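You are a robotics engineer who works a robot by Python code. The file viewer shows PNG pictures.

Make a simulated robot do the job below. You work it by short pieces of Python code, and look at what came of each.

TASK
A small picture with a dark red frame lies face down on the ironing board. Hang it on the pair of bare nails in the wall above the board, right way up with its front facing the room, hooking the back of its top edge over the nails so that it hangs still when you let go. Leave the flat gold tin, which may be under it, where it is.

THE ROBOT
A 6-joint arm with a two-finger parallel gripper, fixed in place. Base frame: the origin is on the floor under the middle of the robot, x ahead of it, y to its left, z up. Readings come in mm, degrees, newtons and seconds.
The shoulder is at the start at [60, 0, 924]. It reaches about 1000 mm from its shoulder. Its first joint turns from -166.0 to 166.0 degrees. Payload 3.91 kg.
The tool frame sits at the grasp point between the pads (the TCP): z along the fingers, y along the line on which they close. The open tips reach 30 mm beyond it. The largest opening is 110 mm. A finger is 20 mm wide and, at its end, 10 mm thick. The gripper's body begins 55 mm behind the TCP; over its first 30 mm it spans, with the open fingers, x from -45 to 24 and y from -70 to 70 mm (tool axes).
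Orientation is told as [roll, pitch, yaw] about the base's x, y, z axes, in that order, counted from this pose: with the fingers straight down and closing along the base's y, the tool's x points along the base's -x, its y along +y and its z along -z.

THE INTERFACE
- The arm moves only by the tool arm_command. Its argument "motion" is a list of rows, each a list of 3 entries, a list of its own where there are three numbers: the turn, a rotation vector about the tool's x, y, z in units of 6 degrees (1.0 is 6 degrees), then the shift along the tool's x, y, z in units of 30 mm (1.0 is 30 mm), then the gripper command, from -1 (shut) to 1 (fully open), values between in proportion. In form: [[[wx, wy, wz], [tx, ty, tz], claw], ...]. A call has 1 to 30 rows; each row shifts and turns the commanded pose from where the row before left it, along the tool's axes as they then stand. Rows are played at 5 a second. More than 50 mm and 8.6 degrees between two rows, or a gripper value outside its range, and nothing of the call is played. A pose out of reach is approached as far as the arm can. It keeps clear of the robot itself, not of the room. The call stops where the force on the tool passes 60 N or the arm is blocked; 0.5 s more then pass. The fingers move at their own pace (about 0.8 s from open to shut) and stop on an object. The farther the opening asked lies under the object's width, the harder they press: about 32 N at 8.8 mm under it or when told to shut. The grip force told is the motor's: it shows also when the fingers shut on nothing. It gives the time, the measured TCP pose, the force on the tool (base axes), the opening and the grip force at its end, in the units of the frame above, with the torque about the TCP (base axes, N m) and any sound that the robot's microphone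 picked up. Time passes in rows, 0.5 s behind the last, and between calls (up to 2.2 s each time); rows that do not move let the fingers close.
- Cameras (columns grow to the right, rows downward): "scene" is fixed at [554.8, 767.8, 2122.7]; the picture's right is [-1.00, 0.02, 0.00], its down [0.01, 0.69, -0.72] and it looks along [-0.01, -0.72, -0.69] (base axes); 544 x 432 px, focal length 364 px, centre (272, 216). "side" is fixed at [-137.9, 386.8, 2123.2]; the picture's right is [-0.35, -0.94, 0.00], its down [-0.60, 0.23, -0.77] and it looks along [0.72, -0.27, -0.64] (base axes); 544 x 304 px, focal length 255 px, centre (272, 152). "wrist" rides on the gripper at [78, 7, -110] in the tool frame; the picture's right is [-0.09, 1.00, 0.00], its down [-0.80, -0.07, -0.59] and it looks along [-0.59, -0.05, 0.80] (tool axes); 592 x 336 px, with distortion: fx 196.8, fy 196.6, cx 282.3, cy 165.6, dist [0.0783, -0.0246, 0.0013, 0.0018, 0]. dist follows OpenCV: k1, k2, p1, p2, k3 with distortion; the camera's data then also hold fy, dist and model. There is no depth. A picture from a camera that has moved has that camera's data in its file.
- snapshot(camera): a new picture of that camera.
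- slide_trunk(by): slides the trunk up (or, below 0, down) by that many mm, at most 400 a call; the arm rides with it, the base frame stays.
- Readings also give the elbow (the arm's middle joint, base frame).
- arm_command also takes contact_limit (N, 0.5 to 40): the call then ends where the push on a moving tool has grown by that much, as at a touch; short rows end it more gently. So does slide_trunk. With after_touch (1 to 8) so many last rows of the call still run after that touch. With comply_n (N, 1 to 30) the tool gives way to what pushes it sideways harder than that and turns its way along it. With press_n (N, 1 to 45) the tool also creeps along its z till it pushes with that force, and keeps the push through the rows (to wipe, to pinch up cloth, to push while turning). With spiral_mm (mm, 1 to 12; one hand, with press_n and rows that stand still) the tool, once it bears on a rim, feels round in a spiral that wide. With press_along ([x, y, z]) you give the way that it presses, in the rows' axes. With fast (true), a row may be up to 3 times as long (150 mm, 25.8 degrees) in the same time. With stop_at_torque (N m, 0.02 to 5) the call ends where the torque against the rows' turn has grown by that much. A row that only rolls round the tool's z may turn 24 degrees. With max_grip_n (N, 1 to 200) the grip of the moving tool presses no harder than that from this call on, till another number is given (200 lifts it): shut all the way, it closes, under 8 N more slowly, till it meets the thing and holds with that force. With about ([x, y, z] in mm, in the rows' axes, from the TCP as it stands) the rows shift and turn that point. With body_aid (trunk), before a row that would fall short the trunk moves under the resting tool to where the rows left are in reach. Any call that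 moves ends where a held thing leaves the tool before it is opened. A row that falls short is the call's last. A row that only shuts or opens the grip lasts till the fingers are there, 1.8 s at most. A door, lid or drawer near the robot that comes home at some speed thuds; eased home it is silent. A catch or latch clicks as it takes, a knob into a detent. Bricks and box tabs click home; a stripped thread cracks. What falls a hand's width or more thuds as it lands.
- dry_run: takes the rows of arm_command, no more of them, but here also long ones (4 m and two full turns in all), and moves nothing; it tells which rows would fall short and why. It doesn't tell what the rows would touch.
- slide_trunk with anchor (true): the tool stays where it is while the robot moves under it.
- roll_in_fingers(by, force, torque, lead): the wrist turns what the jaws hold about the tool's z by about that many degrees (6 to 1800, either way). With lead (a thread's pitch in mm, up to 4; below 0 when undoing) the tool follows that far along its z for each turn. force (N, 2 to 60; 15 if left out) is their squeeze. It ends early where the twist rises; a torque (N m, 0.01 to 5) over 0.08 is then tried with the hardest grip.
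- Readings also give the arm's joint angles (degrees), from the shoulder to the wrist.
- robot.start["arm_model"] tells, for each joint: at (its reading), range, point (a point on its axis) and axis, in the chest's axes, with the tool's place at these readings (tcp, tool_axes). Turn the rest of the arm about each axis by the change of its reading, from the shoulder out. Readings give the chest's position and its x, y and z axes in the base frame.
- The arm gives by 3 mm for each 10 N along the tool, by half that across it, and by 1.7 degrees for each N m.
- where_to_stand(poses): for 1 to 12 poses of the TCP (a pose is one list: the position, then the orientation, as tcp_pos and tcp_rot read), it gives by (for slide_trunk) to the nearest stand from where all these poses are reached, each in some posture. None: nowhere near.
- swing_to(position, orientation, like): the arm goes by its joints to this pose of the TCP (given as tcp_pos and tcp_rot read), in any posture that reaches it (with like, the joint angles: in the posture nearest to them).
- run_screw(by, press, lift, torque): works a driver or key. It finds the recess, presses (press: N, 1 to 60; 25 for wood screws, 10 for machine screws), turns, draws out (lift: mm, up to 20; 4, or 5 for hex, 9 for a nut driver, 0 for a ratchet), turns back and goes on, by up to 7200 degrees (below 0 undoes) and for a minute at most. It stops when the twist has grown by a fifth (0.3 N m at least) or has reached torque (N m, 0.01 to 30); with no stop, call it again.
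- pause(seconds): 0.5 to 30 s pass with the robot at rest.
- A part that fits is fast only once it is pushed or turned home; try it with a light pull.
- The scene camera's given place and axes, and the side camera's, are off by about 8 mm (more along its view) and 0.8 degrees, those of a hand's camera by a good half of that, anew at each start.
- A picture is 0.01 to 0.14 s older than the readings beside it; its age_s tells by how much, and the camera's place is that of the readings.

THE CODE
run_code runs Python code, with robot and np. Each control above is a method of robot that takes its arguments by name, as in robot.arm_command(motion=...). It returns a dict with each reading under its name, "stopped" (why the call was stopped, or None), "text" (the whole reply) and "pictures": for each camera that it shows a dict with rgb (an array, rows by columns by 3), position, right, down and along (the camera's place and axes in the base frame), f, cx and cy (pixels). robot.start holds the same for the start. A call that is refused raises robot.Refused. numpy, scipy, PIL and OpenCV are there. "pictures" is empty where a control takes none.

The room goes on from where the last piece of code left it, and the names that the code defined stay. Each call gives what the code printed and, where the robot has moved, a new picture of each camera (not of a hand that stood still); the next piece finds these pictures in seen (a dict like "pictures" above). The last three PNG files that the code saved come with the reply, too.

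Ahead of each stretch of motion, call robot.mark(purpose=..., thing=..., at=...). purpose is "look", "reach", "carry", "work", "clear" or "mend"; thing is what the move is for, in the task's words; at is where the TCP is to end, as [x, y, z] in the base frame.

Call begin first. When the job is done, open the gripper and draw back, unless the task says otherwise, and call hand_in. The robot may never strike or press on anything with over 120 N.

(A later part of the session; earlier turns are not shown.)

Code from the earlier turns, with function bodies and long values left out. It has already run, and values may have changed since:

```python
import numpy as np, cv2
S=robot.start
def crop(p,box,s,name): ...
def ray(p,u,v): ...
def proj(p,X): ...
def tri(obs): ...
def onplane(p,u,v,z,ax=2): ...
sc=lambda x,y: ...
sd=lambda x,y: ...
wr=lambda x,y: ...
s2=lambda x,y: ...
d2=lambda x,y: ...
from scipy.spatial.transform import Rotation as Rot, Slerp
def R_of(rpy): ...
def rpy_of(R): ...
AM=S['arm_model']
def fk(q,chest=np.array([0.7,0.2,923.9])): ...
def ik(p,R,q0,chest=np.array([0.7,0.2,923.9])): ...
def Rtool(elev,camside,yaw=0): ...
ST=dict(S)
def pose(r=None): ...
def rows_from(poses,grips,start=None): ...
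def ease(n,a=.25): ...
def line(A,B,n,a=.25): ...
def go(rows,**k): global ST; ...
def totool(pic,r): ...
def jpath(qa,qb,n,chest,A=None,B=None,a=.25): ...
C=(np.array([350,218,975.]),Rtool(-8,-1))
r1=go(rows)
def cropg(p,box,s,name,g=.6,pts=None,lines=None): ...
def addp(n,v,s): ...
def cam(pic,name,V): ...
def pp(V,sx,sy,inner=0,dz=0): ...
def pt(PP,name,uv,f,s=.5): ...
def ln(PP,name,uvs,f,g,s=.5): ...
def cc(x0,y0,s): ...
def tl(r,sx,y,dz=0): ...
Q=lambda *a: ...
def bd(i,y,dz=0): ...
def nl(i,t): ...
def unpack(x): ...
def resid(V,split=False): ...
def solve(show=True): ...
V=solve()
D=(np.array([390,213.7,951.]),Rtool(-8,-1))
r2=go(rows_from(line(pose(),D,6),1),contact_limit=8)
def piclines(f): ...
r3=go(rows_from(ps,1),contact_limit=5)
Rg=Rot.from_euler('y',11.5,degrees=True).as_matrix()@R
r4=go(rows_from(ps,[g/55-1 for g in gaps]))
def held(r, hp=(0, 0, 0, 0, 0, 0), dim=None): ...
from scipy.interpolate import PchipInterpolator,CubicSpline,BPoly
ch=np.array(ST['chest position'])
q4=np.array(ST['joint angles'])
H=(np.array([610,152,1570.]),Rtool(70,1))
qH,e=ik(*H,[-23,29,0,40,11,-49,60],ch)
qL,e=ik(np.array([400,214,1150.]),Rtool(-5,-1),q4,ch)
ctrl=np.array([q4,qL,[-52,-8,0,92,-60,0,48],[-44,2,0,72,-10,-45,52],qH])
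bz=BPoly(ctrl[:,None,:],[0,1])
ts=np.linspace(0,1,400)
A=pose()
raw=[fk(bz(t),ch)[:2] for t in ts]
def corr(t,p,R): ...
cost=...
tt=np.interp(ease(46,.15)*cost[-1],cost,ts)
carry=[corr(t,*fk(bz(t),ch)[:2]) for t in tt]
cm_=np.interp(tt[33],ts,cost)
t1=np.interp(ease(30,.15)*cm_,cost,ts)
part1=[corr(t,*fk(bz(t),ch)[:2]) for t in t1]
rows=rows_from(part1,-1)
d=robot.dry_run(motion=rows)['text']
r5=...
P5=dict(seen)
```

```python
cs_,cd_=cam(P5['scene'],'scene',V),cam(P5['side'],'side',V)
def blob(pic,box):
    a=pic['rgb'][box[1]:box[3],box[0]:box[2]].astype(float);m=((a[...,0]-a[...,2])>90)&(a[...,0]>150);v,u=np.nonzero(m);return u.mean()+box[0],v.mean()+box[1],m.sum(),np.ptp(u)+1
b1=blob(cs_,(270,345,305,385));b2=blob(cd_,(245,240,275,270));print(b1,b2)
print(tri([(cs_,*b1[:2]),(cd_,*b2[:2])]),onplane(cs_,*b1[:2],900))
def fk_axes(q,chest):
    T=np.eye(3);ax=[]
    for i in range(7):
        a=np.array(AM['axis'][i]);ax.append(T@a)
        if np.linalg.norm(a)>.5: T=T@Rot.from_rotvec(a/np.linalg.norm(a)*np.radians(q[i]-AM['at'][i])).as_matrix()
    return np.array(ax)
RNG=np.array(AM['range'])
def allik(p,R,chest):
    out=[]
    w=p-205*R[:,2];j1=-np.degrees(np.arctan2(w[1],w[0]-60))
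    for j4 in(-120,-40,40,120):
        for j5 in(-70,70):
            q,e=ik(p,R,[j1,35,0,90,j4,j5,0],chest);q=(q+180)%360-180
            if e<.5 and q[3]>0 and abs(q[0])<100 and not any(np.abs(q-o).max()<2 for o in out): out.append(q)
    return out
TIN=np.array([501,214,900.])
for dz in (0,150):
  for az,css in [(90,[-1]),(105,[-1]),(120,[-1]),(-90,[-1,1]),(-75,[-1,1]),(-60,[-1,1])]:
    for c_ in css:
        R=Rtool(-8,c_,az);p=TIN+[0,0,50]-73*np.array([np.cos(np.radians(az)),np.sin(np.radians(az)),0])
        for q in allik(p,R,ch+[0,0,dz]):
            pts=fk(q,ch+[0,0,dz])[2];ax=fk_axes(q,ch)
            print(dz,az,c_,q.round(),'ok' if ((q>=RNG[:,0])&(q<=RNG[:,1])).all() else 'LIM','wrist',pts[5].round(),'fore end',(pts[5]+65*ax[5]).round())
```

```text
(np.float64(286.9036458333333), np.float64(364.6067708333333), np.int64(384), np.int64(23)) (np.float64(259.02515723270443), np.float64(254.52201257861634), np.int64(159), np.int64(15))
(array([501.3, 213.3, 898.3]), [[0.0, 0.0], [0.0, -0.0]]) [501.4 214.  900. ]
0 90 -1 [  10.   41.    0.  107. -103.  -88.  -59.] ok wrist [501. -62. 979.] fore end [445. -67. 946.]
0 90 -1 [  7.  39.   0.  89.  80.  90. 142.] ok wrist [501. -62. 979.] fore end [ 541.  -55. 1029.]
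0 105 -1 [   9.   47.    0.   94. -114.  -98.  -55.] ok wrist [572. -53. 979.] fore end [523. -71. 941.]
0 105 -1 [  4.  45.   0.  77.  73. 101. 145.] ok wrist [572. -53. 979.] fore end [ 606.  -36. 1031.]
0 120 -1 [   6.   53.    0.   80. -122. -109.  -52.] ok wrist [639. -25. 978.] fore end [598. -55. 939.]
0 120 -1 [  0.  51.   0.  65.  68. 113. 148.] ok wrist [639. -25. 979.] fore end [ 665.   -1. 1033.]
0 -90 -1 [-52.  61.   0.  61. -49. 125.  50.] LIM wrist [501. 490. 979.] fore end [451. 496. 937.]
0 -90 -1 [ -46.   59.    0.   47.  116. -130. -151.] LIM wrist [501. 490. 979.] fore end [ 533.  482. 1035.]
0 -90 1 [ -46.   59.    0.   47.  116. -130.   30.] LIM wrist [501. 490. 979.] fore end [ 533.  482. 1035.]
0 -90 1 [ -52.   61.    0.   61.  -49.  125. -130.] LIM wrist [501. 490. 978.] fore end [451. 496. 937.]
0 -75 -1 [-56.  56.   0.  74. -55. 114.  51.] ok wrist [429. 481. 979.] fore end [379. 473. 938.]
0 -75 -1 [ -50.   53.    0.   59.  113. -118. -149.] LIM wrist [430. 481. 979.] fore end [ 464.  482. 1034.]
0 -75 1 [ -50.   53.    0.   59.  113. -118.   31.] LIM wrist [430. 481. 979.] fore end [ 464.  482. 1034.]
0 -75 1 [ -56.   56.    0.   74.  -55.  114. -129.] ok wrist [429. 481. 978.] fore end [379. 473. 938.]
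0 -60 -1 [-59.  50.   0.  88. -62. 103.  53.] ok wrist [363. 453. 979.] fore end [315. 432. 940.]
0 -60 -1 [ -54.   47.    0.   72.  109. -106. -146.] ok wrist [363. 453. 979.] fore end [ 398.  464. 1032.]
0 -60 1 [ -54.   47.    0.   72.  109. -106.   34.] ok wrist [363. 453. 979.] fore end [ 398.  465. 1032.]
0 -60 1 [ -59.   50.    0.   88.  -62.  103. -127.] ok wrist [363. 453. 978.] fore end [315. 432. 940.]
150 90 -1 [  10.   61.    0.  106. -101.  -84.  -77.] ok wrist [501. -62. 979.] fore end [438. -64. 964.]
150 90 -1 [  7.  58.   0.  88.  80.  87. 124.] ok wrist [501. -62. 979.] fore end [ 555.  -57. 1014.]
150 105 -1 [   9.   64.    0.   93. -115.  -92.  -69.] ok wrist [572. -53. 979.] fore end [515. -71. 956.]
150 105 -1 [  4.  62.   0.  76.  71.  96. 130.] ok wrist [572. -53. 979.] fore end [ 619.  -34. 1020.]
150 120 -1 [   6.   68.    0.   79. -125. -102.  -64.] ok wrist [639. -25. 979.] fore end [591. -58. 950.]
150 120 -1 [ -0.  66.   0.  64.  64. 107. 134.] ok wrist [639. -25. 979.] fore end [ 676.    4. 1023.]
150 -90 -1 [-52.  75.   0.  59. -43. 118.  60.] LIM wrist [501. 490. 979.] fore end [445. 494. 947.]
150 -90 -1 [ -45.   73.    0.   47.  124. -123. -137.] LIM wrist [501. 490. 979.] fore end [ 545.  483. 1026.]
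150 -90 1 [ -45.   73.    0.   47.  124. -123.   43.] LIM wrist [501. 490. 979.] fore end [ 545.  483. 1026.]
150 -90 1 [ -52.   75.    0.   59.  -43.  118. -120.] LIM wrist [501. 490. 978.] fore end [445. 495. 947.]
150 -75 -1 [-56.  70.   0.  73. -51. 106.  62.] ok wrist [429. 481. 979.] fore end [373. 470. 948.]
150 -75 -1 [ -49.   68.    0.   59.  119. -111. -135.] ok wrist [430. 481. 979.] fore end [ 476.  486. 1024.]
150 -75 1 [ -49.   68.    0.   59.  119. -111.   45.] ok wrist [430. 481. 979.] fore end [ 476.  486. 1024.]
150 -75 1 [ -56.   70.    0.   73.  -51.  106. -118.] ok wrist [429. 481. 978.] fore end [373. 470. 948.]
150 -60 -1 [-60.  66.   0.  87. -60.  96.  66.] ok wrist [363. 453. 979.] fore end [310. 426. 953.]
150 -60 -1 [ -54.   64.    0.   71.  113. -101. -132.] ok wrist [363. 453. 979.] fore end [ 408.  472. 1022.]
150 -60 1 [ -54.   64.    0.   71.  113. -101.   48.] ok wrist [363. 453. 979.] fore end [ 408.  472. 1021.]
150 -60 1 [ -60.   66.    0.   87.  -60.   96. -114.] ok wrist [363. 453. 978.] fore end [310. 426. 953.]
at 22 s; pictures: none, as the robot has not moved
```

```python
def bezpath(ctrl,A,B,n,a=.18,chest=None):
    chest=ch if chest is None else chest
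    bz=BPoly(np.array(ctrl,float)[:,None,:],[0,1]);ts=np.linspace(0,1,300)
    raw=[fk(bz(t),chest)[:2] for t in ts]
    cost=np.r_[0,np.cumsum([np.hypot(np.linalg.norm(b[0]-a_[0])/45,np.degrees(Rot.from_matrix(a_[1].T@b[1]).magnitude())/8) for a_,b in zip(raw,raw[1:])])]
    tt=np.interp(ease(n,a)*cost[-1],cost,ts);out=[]
    for t in tt:
        p,R,_=fk(bz(t),chest);R=Rot.from_matrix(R).as_matrix()
        out.append((p+(1-t)*(A[0]-raw[0][0])+t*(B[0]-raw[-1][0]),Rot.from_rotvec((1-t)*Rot.from_matrix(A[1]@raw[0][1].T).as_rotvec()+t*Rot.from_matrix(B[1]@raw[-1][1].T).as_rotvec()).as_matrix()@R))
    return out,[bz(t) for t in tt]
def report(path,qs,hp=None,start=None):
    for i,((p,R),q) in enumerate(zip(path,qs)):
        hand=np.array([p+R@[x,y,z] for x,y,z in[(10,65,30),(10,-65,30),(-10,65,30),(-10,-65,30),(24,70,-45),(24,-70,-45),(-24,70,-45),(-24,-70,-45),(-45,0,-55),(95,20,-100),(95,-10,-125)]])
        s='hand maxx %d minz %d'%(hand[:,0].max(),hand[:,2].min())
        if hp is not None:
            f=held((p,R),hp);cs=np.array([f(a,b,0,d) for a in(-1,1) for b in(-1,1) for d in(0,1)]);s+=' pic maxx %d minz %d'%(cs[:,0].max(),cs[:,2].min())
        print(i,p.round(),R[:,2].round(2).tolist(),s,'wr',(p-205*R[:,2]).round(),q.round())
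    rows=rows_from(path,0,start);print(max(np.linalg.norm(r[0]) for r in rows)*6,max(np.linalg.norm(r[1]) for r in rows)*30)
AZ=115;dv=np.array([np.cos(np.radians(AZ)),np.sin(np.radians(AZ)),0])
PD=(np.array([501.4,214,956.])-72*dv,Rtool(-20,-1,AZ))
q5=np.array(ST['joint angles'])
qPD,e=ik(*PD,[7,50,0,87,-118,-103,-53],ch)
qUP,e=ik(PD[0]+[-40,0,200],PD[1],qPD,ch);print(qPD,qUP)
path,qs=bezpath([q5,[-25,10,0,88,-60,-65,0],qUP,qPD],pose(),PD,30)
report(path,qs,(0,0,4,0,0,0))
print(robot.dry_run(motion=rows_from(path,-1))['text'])
```

```text
[   6.7   46.2    0.    84.1 -126.   -99.   -49. ] [   6.7   29.1    0.    77.5 -120.4 -112.   -28.4]
0 [ 462.  304. 1541.] [0.41, 0.59, 0.7] hand maxx 533 minz 1389 pic maxx 539 minz 1475 wr [ 378.  183. 1398.] [-40.   7.   0.  72. -19. -36.  52.]
1 [ 462.  303. 1538.] [0.4, 0.59, 0.7] hand maxx 534 minz 1385 pic maxx 543 minz 1471 wr [ 380.  181. 1395.] [-39.   7.   0.  73. -20. -37.  50.]
2 [ 462.  303. 1534.] [0.39, 0.61, 0.69] hand maxx 534 minz 1379 pic maxx 547 minz 1465 wr [ 383.  179. 1392.] [-39.   7.   0.  73. -22. -38.  48.]
3 [ 463.  304. 1528.] [0.37, 0.63, 0.69] hand maxx 534 minz 1373 pic maxx 553 minz 1457 wr [ 387.  175. 1387.] [-37.   8.   0.  74. -25. -40.  44.]
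4 [ 463.  304. 1521.] [0.34, 0.65, 0.68] hand maxx 534 minz 1366 pic maxx 559 minz 1449 wr [ 393.  171. 1382.] [-36.   8.   0.  75. -28. -43.  41.]
5 [ 464.  305. 1513.] [0.31, 0.68, 0.67] hand maxx 532 minz 1360 pic maxx 565 minz 1439 wr [ 399.  167. 1376.] [-35.   8.   0.  76. -32. -45.  37.]
6 [ 464.  307. 1503.] [0.29, 0.71, 0.65] hand maxx 530 minz 1355 pic maxx 570 minz 1430 wr [ 406.  162. 1371.] [-33.   9.   0.  77. -36. -48.  33.]
7 [ 465.  309. 1493.] [0.26, 0.74, 0.62] hand maxx 528 minz 1351 pic maxx 575 minz 1421 wr [ 413.  157. 1365.] [-32.  10.   0.  78. -40. -51.  29.]
8 [ 467.  310. 1481.] [0.23, 0.77, 0.59] hand maxx 525 minz 1348 pic maxx 579 minz 1412 wr [ 420.  152. 1359.] [-30.  10.   0.  78. -44. -54.  25.]
9 [ 469.  312. 1467.] [0.19, 0.81, 0.56] hand maxx 522 minz 1342 pic maxx 582 minz 1402 wr [ 429.  147. 1353.] [-28.  11.   0.  79. -48. -57.  21.]
10 [ 471.  314. 1452.] [0.16, 0.84, 0.52] hand maxx 533 minz 1334 pic maxx 585 minz 1392 wr [ 437.  141. 1346.] [-26.  12.   0.  80. -52. -60.  17.]
11 [ 474.  314. 1435.] [0.13, 0.87, 0.47] hand maxx 544 minz 1327 pic maxx 587 minz 1381 wr [ 447.  135. 1340.] [-24.  13.   0.  80. -56. -63.  13.]
12 [ 478.  314. 1416.] [0.1, 0.91, 0.41] hand maxx 554 minz 1319 pic maxx 590 minz 1368 wr [ 456.  129. 1332.] [-22.  14.   0.  80. -61. -66.  10.]
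13 [ 482.  313. 1396.] [0.07, 0.93, 0.35] hand maxx 565 minz 1310 pic maxx 592 minz 1354 wr [ 467.  122. 1324.] [-20.  15.   0.  81. -65. -69.   6.]
14 [ 487.  311. 1373.] [0.04, 0.96, 0.28] hand maxx 575 minz 1289 pic maxx 593 minz 1339 wr [ 478.  114. 1315.] [-18.  16.   0.  81. -70. -72.   2.]
15 [ 492.  306. 1349.] [0.01, 0.98, 0.21] hand maxx 585 minz 1267 pic maxx 595 minz 1321 wr [ 489.  106. 1305.] [-16.  18.   0.  81. -75. -76.  -2.]
16 [ 498.  300. 1323.] [-0.02, 0.99, 0.14] hand maxx 595 minz 1244 pic maxx 598 minz 1301 wr [ 501.   97. 1294.] [-14.  19.   0.  81. -79. -79.  -5.]
17 [ 503.  292. 1295.] [-0.05, 1.0, 0.07] hand maxx 604 minz 1220 pic maxx 604 minz 1279 wr [ 513.   87. 1281.] [-12.  21.   0.  82. -84. -82.  -9.]
18 [ 509.  281. 1267.] [-0.08, 1.0, -0.0] hand maxx 613 minz 1196 pic maxx 609 minz 1254 wr [ 525.   77. 1268.] [ -9.  23.   0.  82. -89. -85. -13.]
19 [ 514.  268. 1237.] [-0.12, 0.99, -0.07] hand maxx 622 minz 1170 pic maxx 614 minz 1214 wr [ 538.   65. 1252.] [ -7.  24.   0.  82. -94. -88. -16.]
20 [ 519.  253. 1207.] [-0.15, 0.98, -0.14] hand maxx 631 minz 1138 pic maxx 618 minz 1171 wr [ 550.   53. 1235.] [ -5.  26.   0.  82. -99. -91. -20.]
21 [ 524.  237. 1176.] [-0.19, 0.96, -0.19] hand maxx 639 minz 1105 pic maxx 622 minz 1129 wr [ 563.   40. 1215.] [  -3.   28.    0.   82. -103.  -94.  -24.]
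22 [ 527.  219. 1144.] [-0.23, 0.94, -0.24] hand maxx 646 minz 1072 pic maxx 624 minz 1089 wr [ 575.   26. 1193.] [  -1.   31.    0.   82. -108.  -97.  -28.]
23 [ 530.  201. 1111.] [-0.27, 0.92, -0.28] hand maxx 653 minz 1039 pic maxx 626 minz 1050 wr [ 586.   12. 1168.] [   1.   33.    0.   82. -113.  -99.  -32.]
24 [ 532.  183. 1076.] [-0.31, 0.9, -0.31] hand maxx 658 minz 1004 pic maxx 626 minz 1012 wr [ 596.   -2. 1140.] [   3.   36.    0.   82. -117. -100.  -36.]
25 [ 533.  166. 1040.] [-0.35, 0.88, -0.33] hand maxx 662 minz 969 pic maxx 625 minz 975 wr [ 604.  -14. 1108.] [   5.   39.    0.   82. -121. -101.  -40.]
26 [ 533.  156. 1009.] [-0.37, 0.86, -0.34] hand maxx 665 minz 938 pic maxx 624 minz 944 wr [ 609.  -21. 1078.] [   6.   42.    0.   83. -123. -101.  -43.]
27 [532. 151. 984.] [-0.39, 0.86, -0.34] hand maxx 666 minz 912 pic maxx 623 minz 918 wr [ 612.  -25. 1054.] [   7.   44.    0.   83. -125. -100.  -46.]
28 [532. 149. 966.] [-0.39, 0.85, -0.34] hand maxx 666 minz 894 pic maxx 623 minz 900 wr [ 613.  -26. 1036.] [   7.   45.    0.   84. -126. -100.  -48.]
29 [532. 149. 956.] [-0.4, 0.85, -0.34] hand maxx 666 minz 884 pic maxx 622 minz 890 wr [ 613.  -26. 1026.] [   7.   46.    0.   84. -126.  -99.  -49.]
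7.438568932152382 39.33250717623773
every row is in reach
at 22 s; pictures: scene, wrist, side
```

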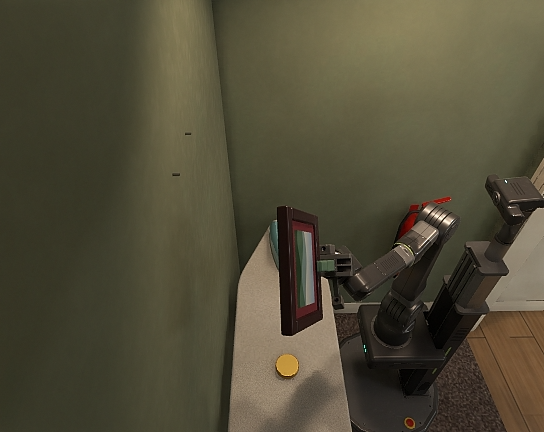

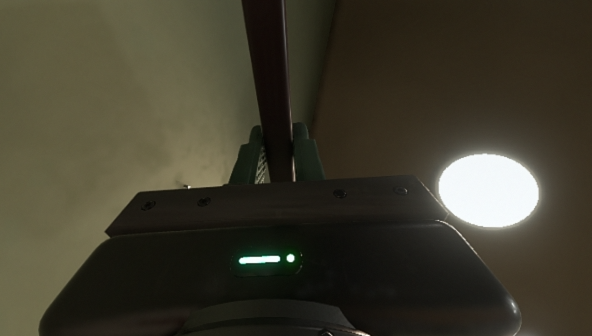

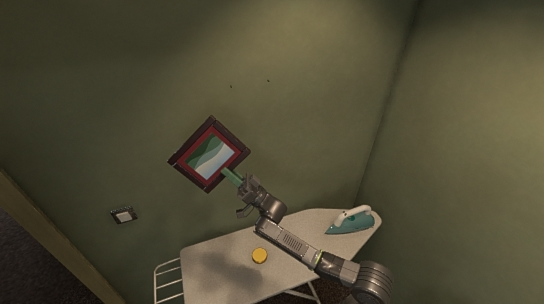

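```python
def chain(cmd,A,B): return (cmd[0]+cmd[1]@A[1].T@(B[0]-A[0]),cmd[1]@A[1].T@B[1])
cmd=pose(S)
for A_,B_,r in [(pose(S),C,r1),(pose(r1),D,r2),(pose(r2),(pose(r2)[0]+[38.5,0,-2.2],pose(r2)[1]),r3),(pose(r3),(pose(r3)[0]+[3,0,0],Rg),r4),(pose(r4),part1[-1],r5)]:
    cmd=chain(cmd,A_,B_);m=pose(r)
    print('chain',m[0]-cmd[0],Rot.from_matrix(m[1]@cmd[1].T).as_rotvec(degrees=True).round(2).tolist(),' direct',m[0]-B_[0],Rot.from_matrix(m[1]@B_[1].T).as_rotvec(degrees=True).round(2).tolist())
cropg(cam(P5['wrist'],'wrist',V),(160,165,220,205),16,'a.png',g=.7,pts=[nl(i,t)(V) for i in(0,1) for t in(0,1)])
```

```text
chain [ 1.3 -0.1 -1.2] [-0.0, -0.3, -0.2]  direct [ 1.3 -0.1 -1.2] [-0.0, -0.3, -0.2]
chain [1.  0.1 0.4] [0.1, -0.1, -0.2]  direct [-0.4  0.3  1.4] [0.1, 0.2, 0.0]
chain [ 0.6 -1.2 -0.3] [0.1, -0.1, -0.2]  direct [-0.4 -1.1 -0.8] [0.0, 0.0, 0.0]
chain [2.5 0.  1. ] [-0.1, 0.3, -0.18]  direct [1.9 1.2 1.3] [-0.2, 0.4, 0.02]
chain [ 1.2 -1.8  0.4] [0.16, -0.02, -0.03]  direct [-4.7 -2.7 -0.3] [0.26, -0.32, 0.15]
at 22 s; pictures: a.png
```

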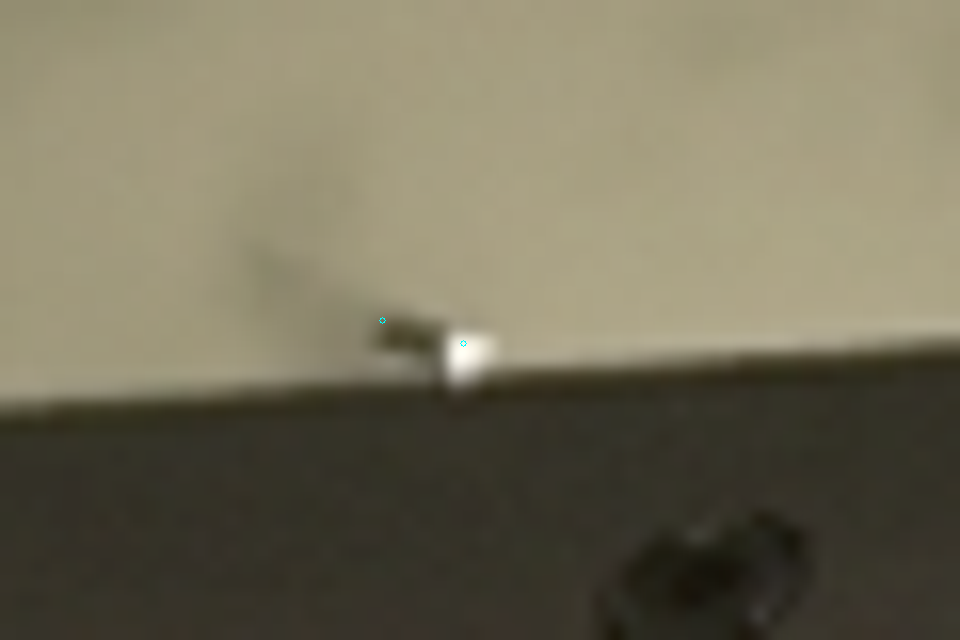

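```python
def move(path,grips,dry=True,**k):
    global cmd
    rows=rows_from(path,grips,cmd)
    if dry:
        d=robot.dry_run(motion=rows)['text']
        assert 'every row' in d,d
    r=go(rows,**k)
    cmd=path[-1] if r['stopped'] is None else pose(r)
    print('err',pose(r)[0]-path[-1][0],Rot.from_matrix(pose(r)[1]@path[-1][1].T).as_rotvec(degrees=True).round(2).tolist())
    return r
PD=(np.array([501.4,214,960.])-72*dv,Rtool(-20,-1,AZ))
path,qs=bezpath([q5,[-25,10,0,88,-60,-65,0],qUP,qPD],cmd,PD,30)
robot.mark(purpose="carry",thing="picture",at=(PD[0]-[0,0,12]).tolist())
r6=move(path,-1)
```

```text
clock: 29.0
tcp_pos: [532.6, 148.9, 958.9]
tcp_rot: [-69.9, 0.2, -155.1]
wrist_force: [0.3, -0.1, -2.7]
wrist_torque: [-0.13, -0.05, -0.04]
finger_gap: 20.9
finger_force: 31.9
joint angles: [6.7, 45.9, 0.0, 84.0, -125.9, -99.0, -48.7]
elbow: [333.6, -31.4, 1259.0]
joints allow a turn about the tool's z of: [220.0, -120.0]
trunk travel left (down, up): [-339.0, 201.0]
chest position: [1.4, -0.2, 922.6]
chest axes: [[1.0, 0.0, -0.0016], [0.0, 1.0, 0.0], [0.0016, 0.0, 1.0]]
err [ 0.8  0.2 -1.1] [-0.01, -0.22, -0.1]
at 29 s; pictures: scene, wrist, side
```

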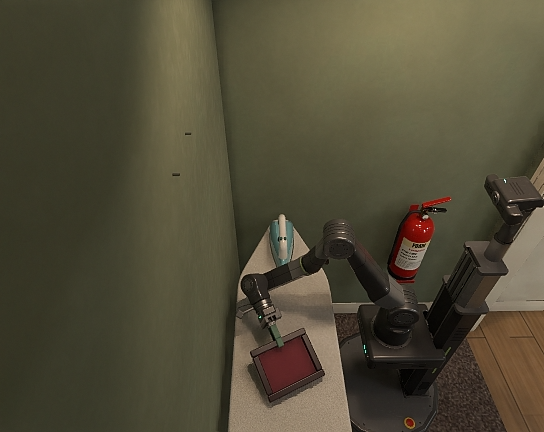

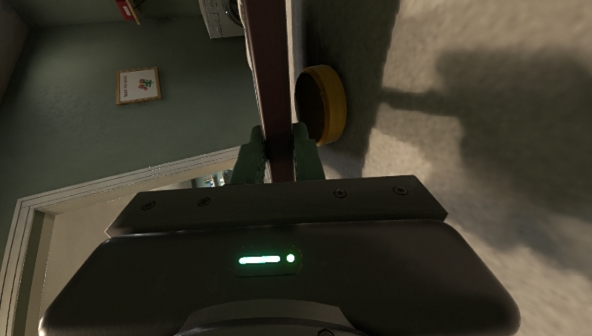

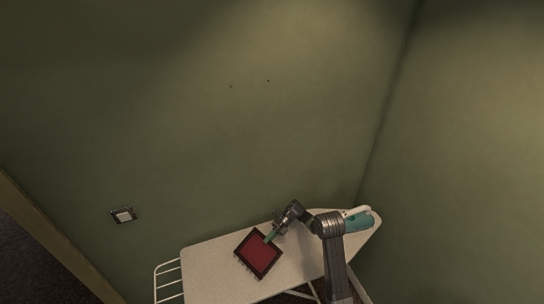

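```python
P6=dict(seen)
ring=[np.array([501.4+38*np.cos(a),214+38*np.sin(a),z]) for a in np.linspace(0,6.28,24) for z in(877,899)]
cropg(cam(P6['wrist'],'wrist',V),(200,0,400,200),5,'a.png',g=.5,pts=ring)
cropg(cam(P6['scene'],'scene',V),(200,200,400,420),5,'b.png',g=.6,lines=piclines(held(r6,(0,0,4,0,0,0))),pts=ring[1::2])
cropg(cam(P6['side'],'side',V),(210,170,400,304),6,'c.png',g=.6)
```

```text
at 29 s; pictures: a.png, b.png, c.png
```

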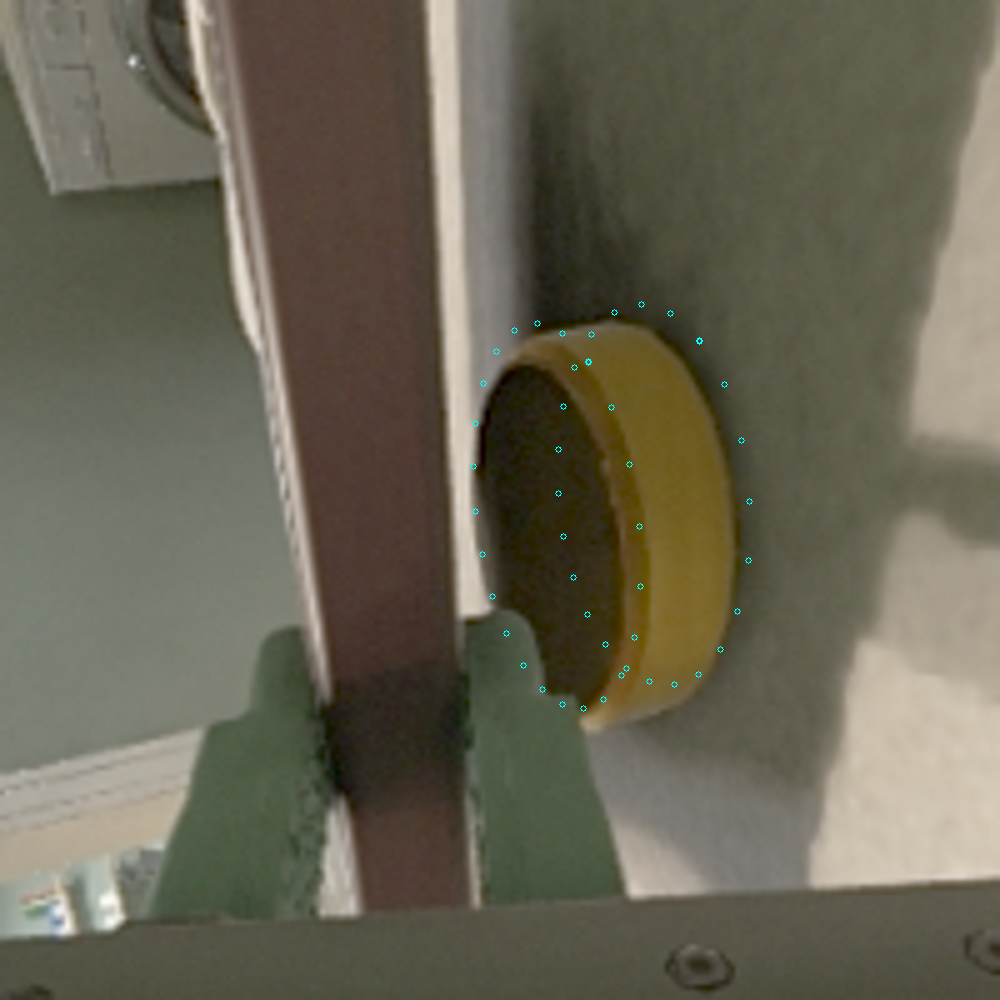

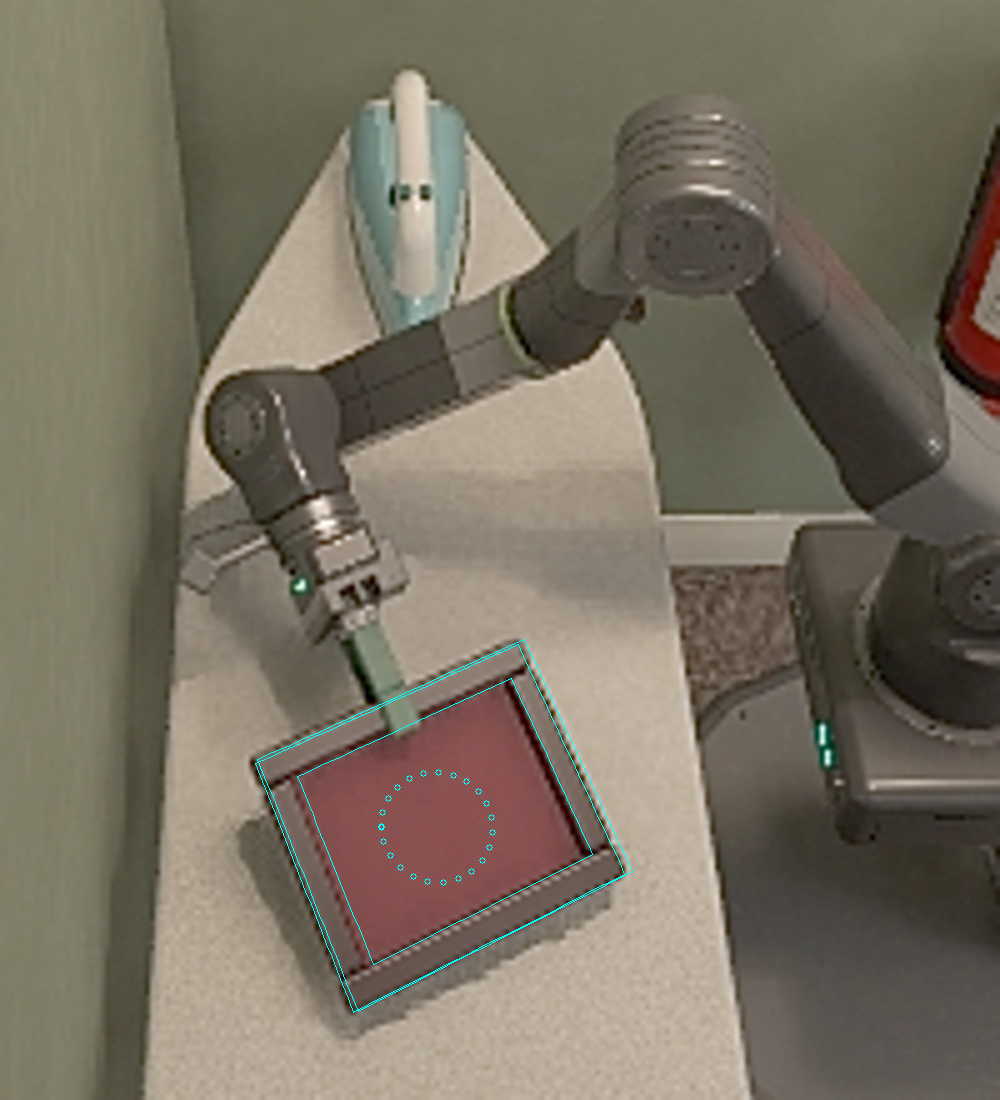

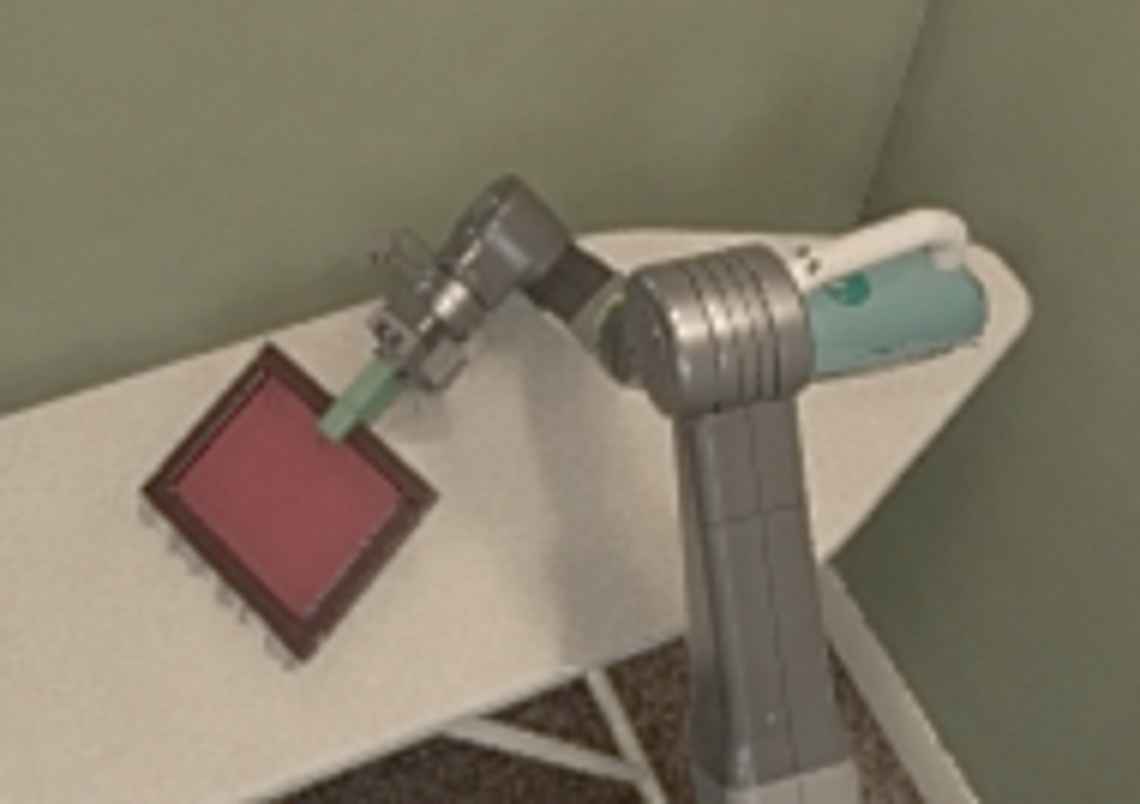

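```python
pA=PD[0]*[1,1,0]+[0,0,947.5];pB=pA-2*dv+[0,0,2.5]
path=line(cmd,(pA,PD[1]),3)+line((pA,PD[1]),(pB,Rtool(-10,-1,AZ)),9,0)+[(pB,Rtool(-10,-1,AZ))]*3
gaps=[0,0,0,24,30,38,47,56,65,74,83,92,101,110,110]
robot.mark(purpose="carry",thing="picture",at=pB.tolist())
r7=move(path,[g/55-1 for g in gaps])
```

```text
clock: 32.1
tcp_pos: [532.8, 145.7, 948.8]
tcp_rot: [-80.2, 0.1, -155.2]
wrist_force: [-0.2, 0.2, 0.6]
mean force: [-0.13, -0.21, 0.0]
wrist_torque: [0.0, -0.02, -0.01]
finger_gap: 110.1
finger_force: 0.1
joint angles: [7.2, 50.4, 0.0, 85.0, -120.5, -104.1, -52.2]
elbow: [356.8, -36.6, 1234.8]
joints allow a turn about the tool's z of: [220.0, -120.0]
trunk travel left (down, up): [-339.0, 201.0]
chest position: [1.4, -0.3, 922.6]
chest axes: [[1.0, 0.0, -0.0015], [0.0, 1.0, 0.0001], [0.0015, -0.0001, 1.0]]
err [ 0.1 -1.2 -1.2] [0.22, -0.01, -0.2]
at 32 s; pictures: scene, wrist, side
```

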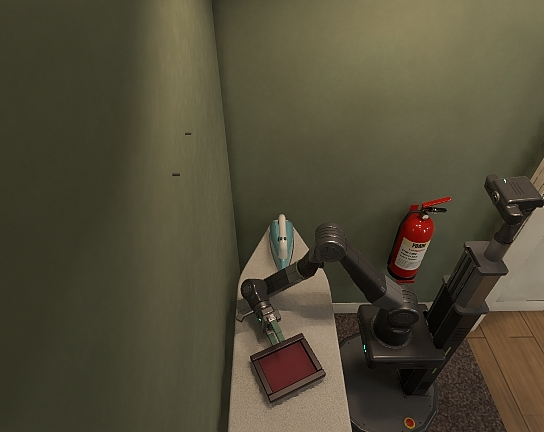

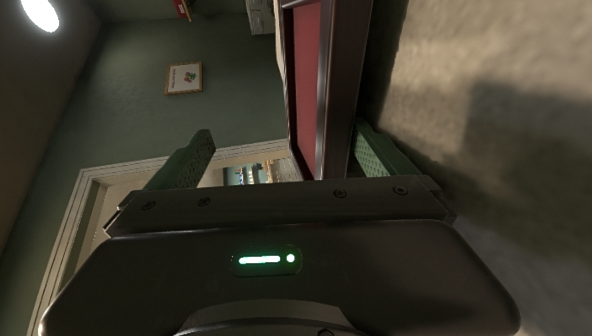

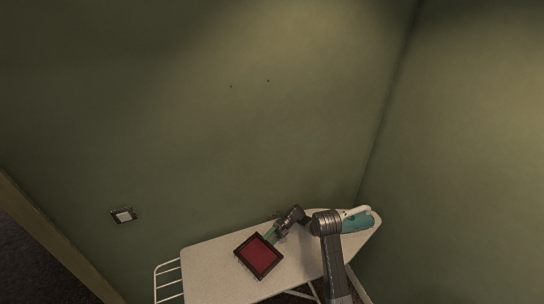

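```python
P7=dict(seen)
V7=dict(V);V7['pic']=np.array([501.4,214,916.1,115])
cropg(cam(P7['wrist'],'wrist',V),(260,0,480,230),5,'a.png',g=.5)
cropg(cam(P7['wrist'],'wrist',V),(260,0,480,230),5,'b.png',g=.5,lines=piclines(lambda *a:pp(V7,*a)))
cropg(cam(P7['scene'],'scene',V),(225,270,345,420),7,'c.png',g=.6,lines=piclines(lambda *a:pp(V7,*a)))
```

```text
at 32 s; pictures: a.png, b.png, c.png
```

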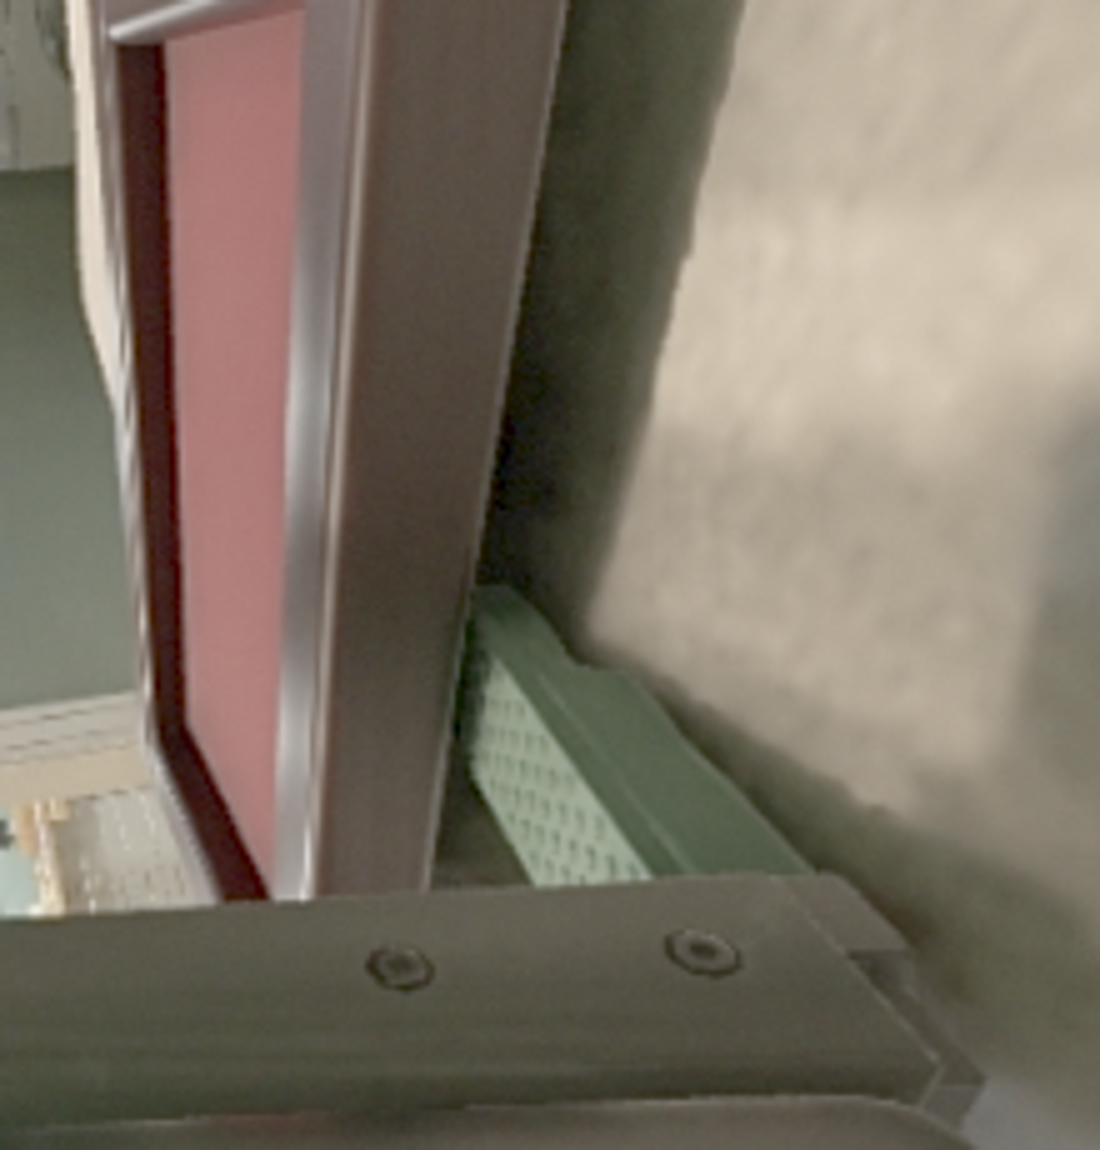

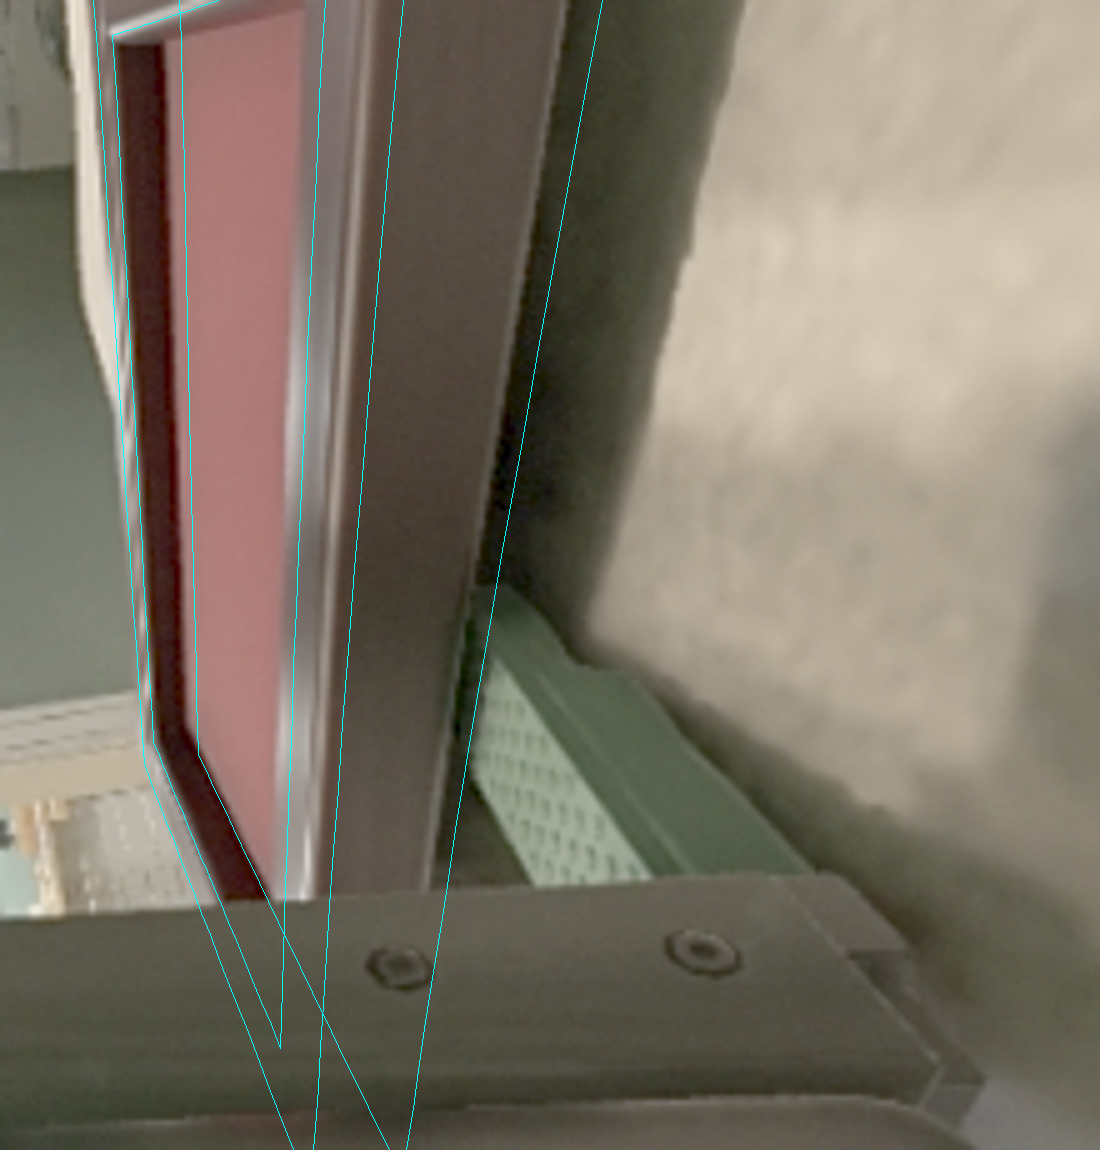

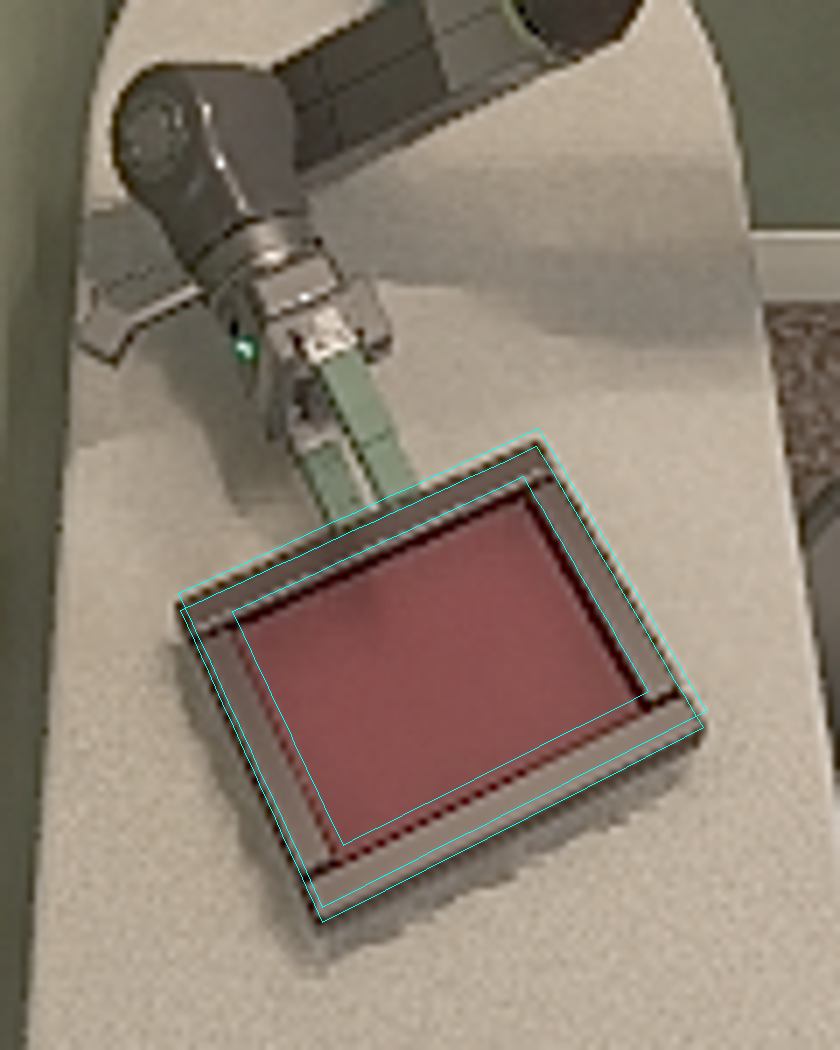

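```python
addp('pic2',[499,219,115],[30,30,10])
def pp2(V,*a):
    W=dict(V);W['pic']=np.array([V['pic2'][0],V['pic2'][1],V['pic'][2],V['pic2'][2]]);return pp(W,*a)
Q2=lambda *a:(lambda V:pp2(V,*a))
c=cc(225,270,7)
for uv,a in [((174,603),(-1,-1)),((539,438),(-1,1)),((706,720),(1,1)),((704,738),(1,1,0,1)),((319,930),(1,-1,0,1)),((229,621),(-1,-1,1)),((524,486),(-1,1,1)),((648,705),(1,1,1)),((338,860),(1,-1,1))]: pt(P7,'scene',c(*uv),Q2(*a))
V=solve()
AZ2=V['pic2'][2]-180;dv2=np.array([np.cos(np.radians(AZ2)),np.sin(np.radians(AZ2)),0])
cen=np.array([*V['pic2'][:2],0])
G2=(cen-73*dv2+[0,0,950],Rtool(-10,1,AZ2))
H2=(np.array([610,152,1570.]),Rtool(70,-1))
G2b=(G2[0],Rtool(-20,1,AZ2))
print(np.degrees(Rot.from_matrix(G2b[1].T@H2[1]).magnitude()))
for g in ([-52,50,0,66,111,-110,33],[-58,53,0,81,-58,106,-128]):
    q=g;print()
    for p,R in [(G2[0]-45*dv2,G2[1]),G2,G2b]+line(G2b,H2,12,0):
        q,e=ik(p,R,q,ch);f=held((p,R),(0,0,4,0,0,0));cs=np.array([f(a,b,0,d) for a in(-1,1) for b in(-1,1) for d in(0,1)]);print(q.round(),round(e),cs[:,0].max().round(),cs[:,2].min().round(),R[2,0].round(2))
```

```text
scene [-0.08, 3.06, 2.19, 0.39, -0.27, 0.09] +- [5.85, 4.72, 5.62, 0.2, 0.24, 0.18]
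side [1.13, 0.21, -0.61, 0.27, -0.1, -0.36] +- [6.32, 6.43, 6.21, 0.29, 0.29, 0.29]
wrist [1.93, 5.94, -0.76, -0.16, 0.52, -0.25] +- [0.36, 0.84, 0.9, 0.17, 0.1, 0.09]
fs [1.001, 1.0, 0.999] +- [0.0, 0.0, 0.0]
pic [501.25, 213.72, 916.09, 0.08] +- [1.15, 0.75, 0.41, 0.19]
dim [162.47, 201.82, 19.91, 18.36, 11.93] +- [0.76, 0.83, 0.38, 0.45, 0.54]
tip [9.48, 29.54] +- [0.14, 0.8]
board [310.56, 690.97, 877.08, -0.22] +- [1.54, 1.98, 1.34, 0.28]
iron [501.41, -161.28, 888.14] +- [2.84, 2.04, 4.48]
nail [733.11, 13.7, 80.36, 224.46, 1714.63] +- [4.0, 0.62, 5.0, 4.26, 4.19]
pic2 [502.42, 219.18, 114.79] +- [1.3, 1.03, 0.32]
rms 0.6137853466745307
  out wrist [510.6 103.5] [-1.3 -0.3]
153.67397145768612

[ -56.   52.    0.   62.  113. -114.   31.] 0 614.0 912.0 0.0
[ -53.   49.    0.   66.  112. -110.   32.] 0 633.0 912.0 0.0
[ -51.   46.    0.   67.  119. -104.   31.] 0 630.0 884.0 0.0
[ -49.   46.    0.   61.  114. -116.   16.] 0 627.0 939.0 -0.17
[ -48.   47.    0.   55.  104. -125.   -1.] 0 623.0 999.0 -0.32
[ -47.   47.    0.   51.   91. -131.  -20.] 0 619.0 1052.0 -0.45
[ -46.   47.    0.   49.   76. -133.  -39.] 0 615.0 1095.0 -0.54
[ -45.   46.    0.   48.   62. -132.  -58.] 0 613.0 1143.0 -0.6
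[ -43.   44.    0.   49.   49. -127.  -73.] 0 614.0 1194.0 -0.62
[ -41.   42.    0.   51.   39. -120.  -85.] 0 616.0 1250.0 -0.6
[ -38.   39.    0.   53.   31. -111.  -95.] 0 620.0 1310.0 -0.54
[ -35.   35.    0.   54.   25. -100. -104.] 0 629.0 1373.0 -0.45
[ -32.   31.    0.   54.   19.  -87. -110.] 0 641.0 1437.0 -0.32
[ -28.   28.    0.   53.   15.  -72. -115.] 0 657.0 1503.0 -0.17
[ -25.   25.    0.   49.   10.  -56. -119.] 0 676.0 1571.0 0.0

[ -62.   54.    0.   77.  -56.  110. -130.] 0 614.0 912.0 0.0
[ -59.   51.    0.   82.  -58.  106. -129.] 0 633.0 912.0 0.0
[ -58.   48.    0.   82.  -53.  100. -131.] 0 630.0 884.0 0.0
[ -56.   48.    0.   76.  -56.  112. -145.] 0 627.0 939.0 -0.17
[ -52.   49.    0.   71.  -62.  122. -159.] 0 623.0 999.0 -0.32
[ -49.   49.    0.   67.  -72.  129. -175.] 0 619.0 1052.0 -0.45
[ -45.   49.    0.   65.  -86.  134. -193.] 0 615.0 1095.0 -0.54
[ -40.   48.    0.   64. -102.  134. -213.] 0 613.0 1143.0 -0.6
[ -36.   46.    0.   63. -118.  131. -231.] 0 614.0 1194.0 -0.62
[ -32.   43.    0.   62. -132.  124. -247.] 0 616.0 1250.0 -0.6
[ -27.   40.    0.   62. -144.  114. -260.] 0 620.0 1310.0 -0.54
[ -23.   36.    0.   62. -153.  103. -269.] 0 629.0 1373.0 -0.45
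[ -19.   32.    0.   60. -161.   89. -276.] 0 641.0 1437.0 -0.32
[ -14.   28.    0.   57. -168.   74. -280.] 0 657.0 1503.0 -0.17
[ -10.   25.    0.   51. -176.   56. -282.] 0 676.0 1571.0 0.0
at 32 s; pictures: none, as the robot has not moved
```

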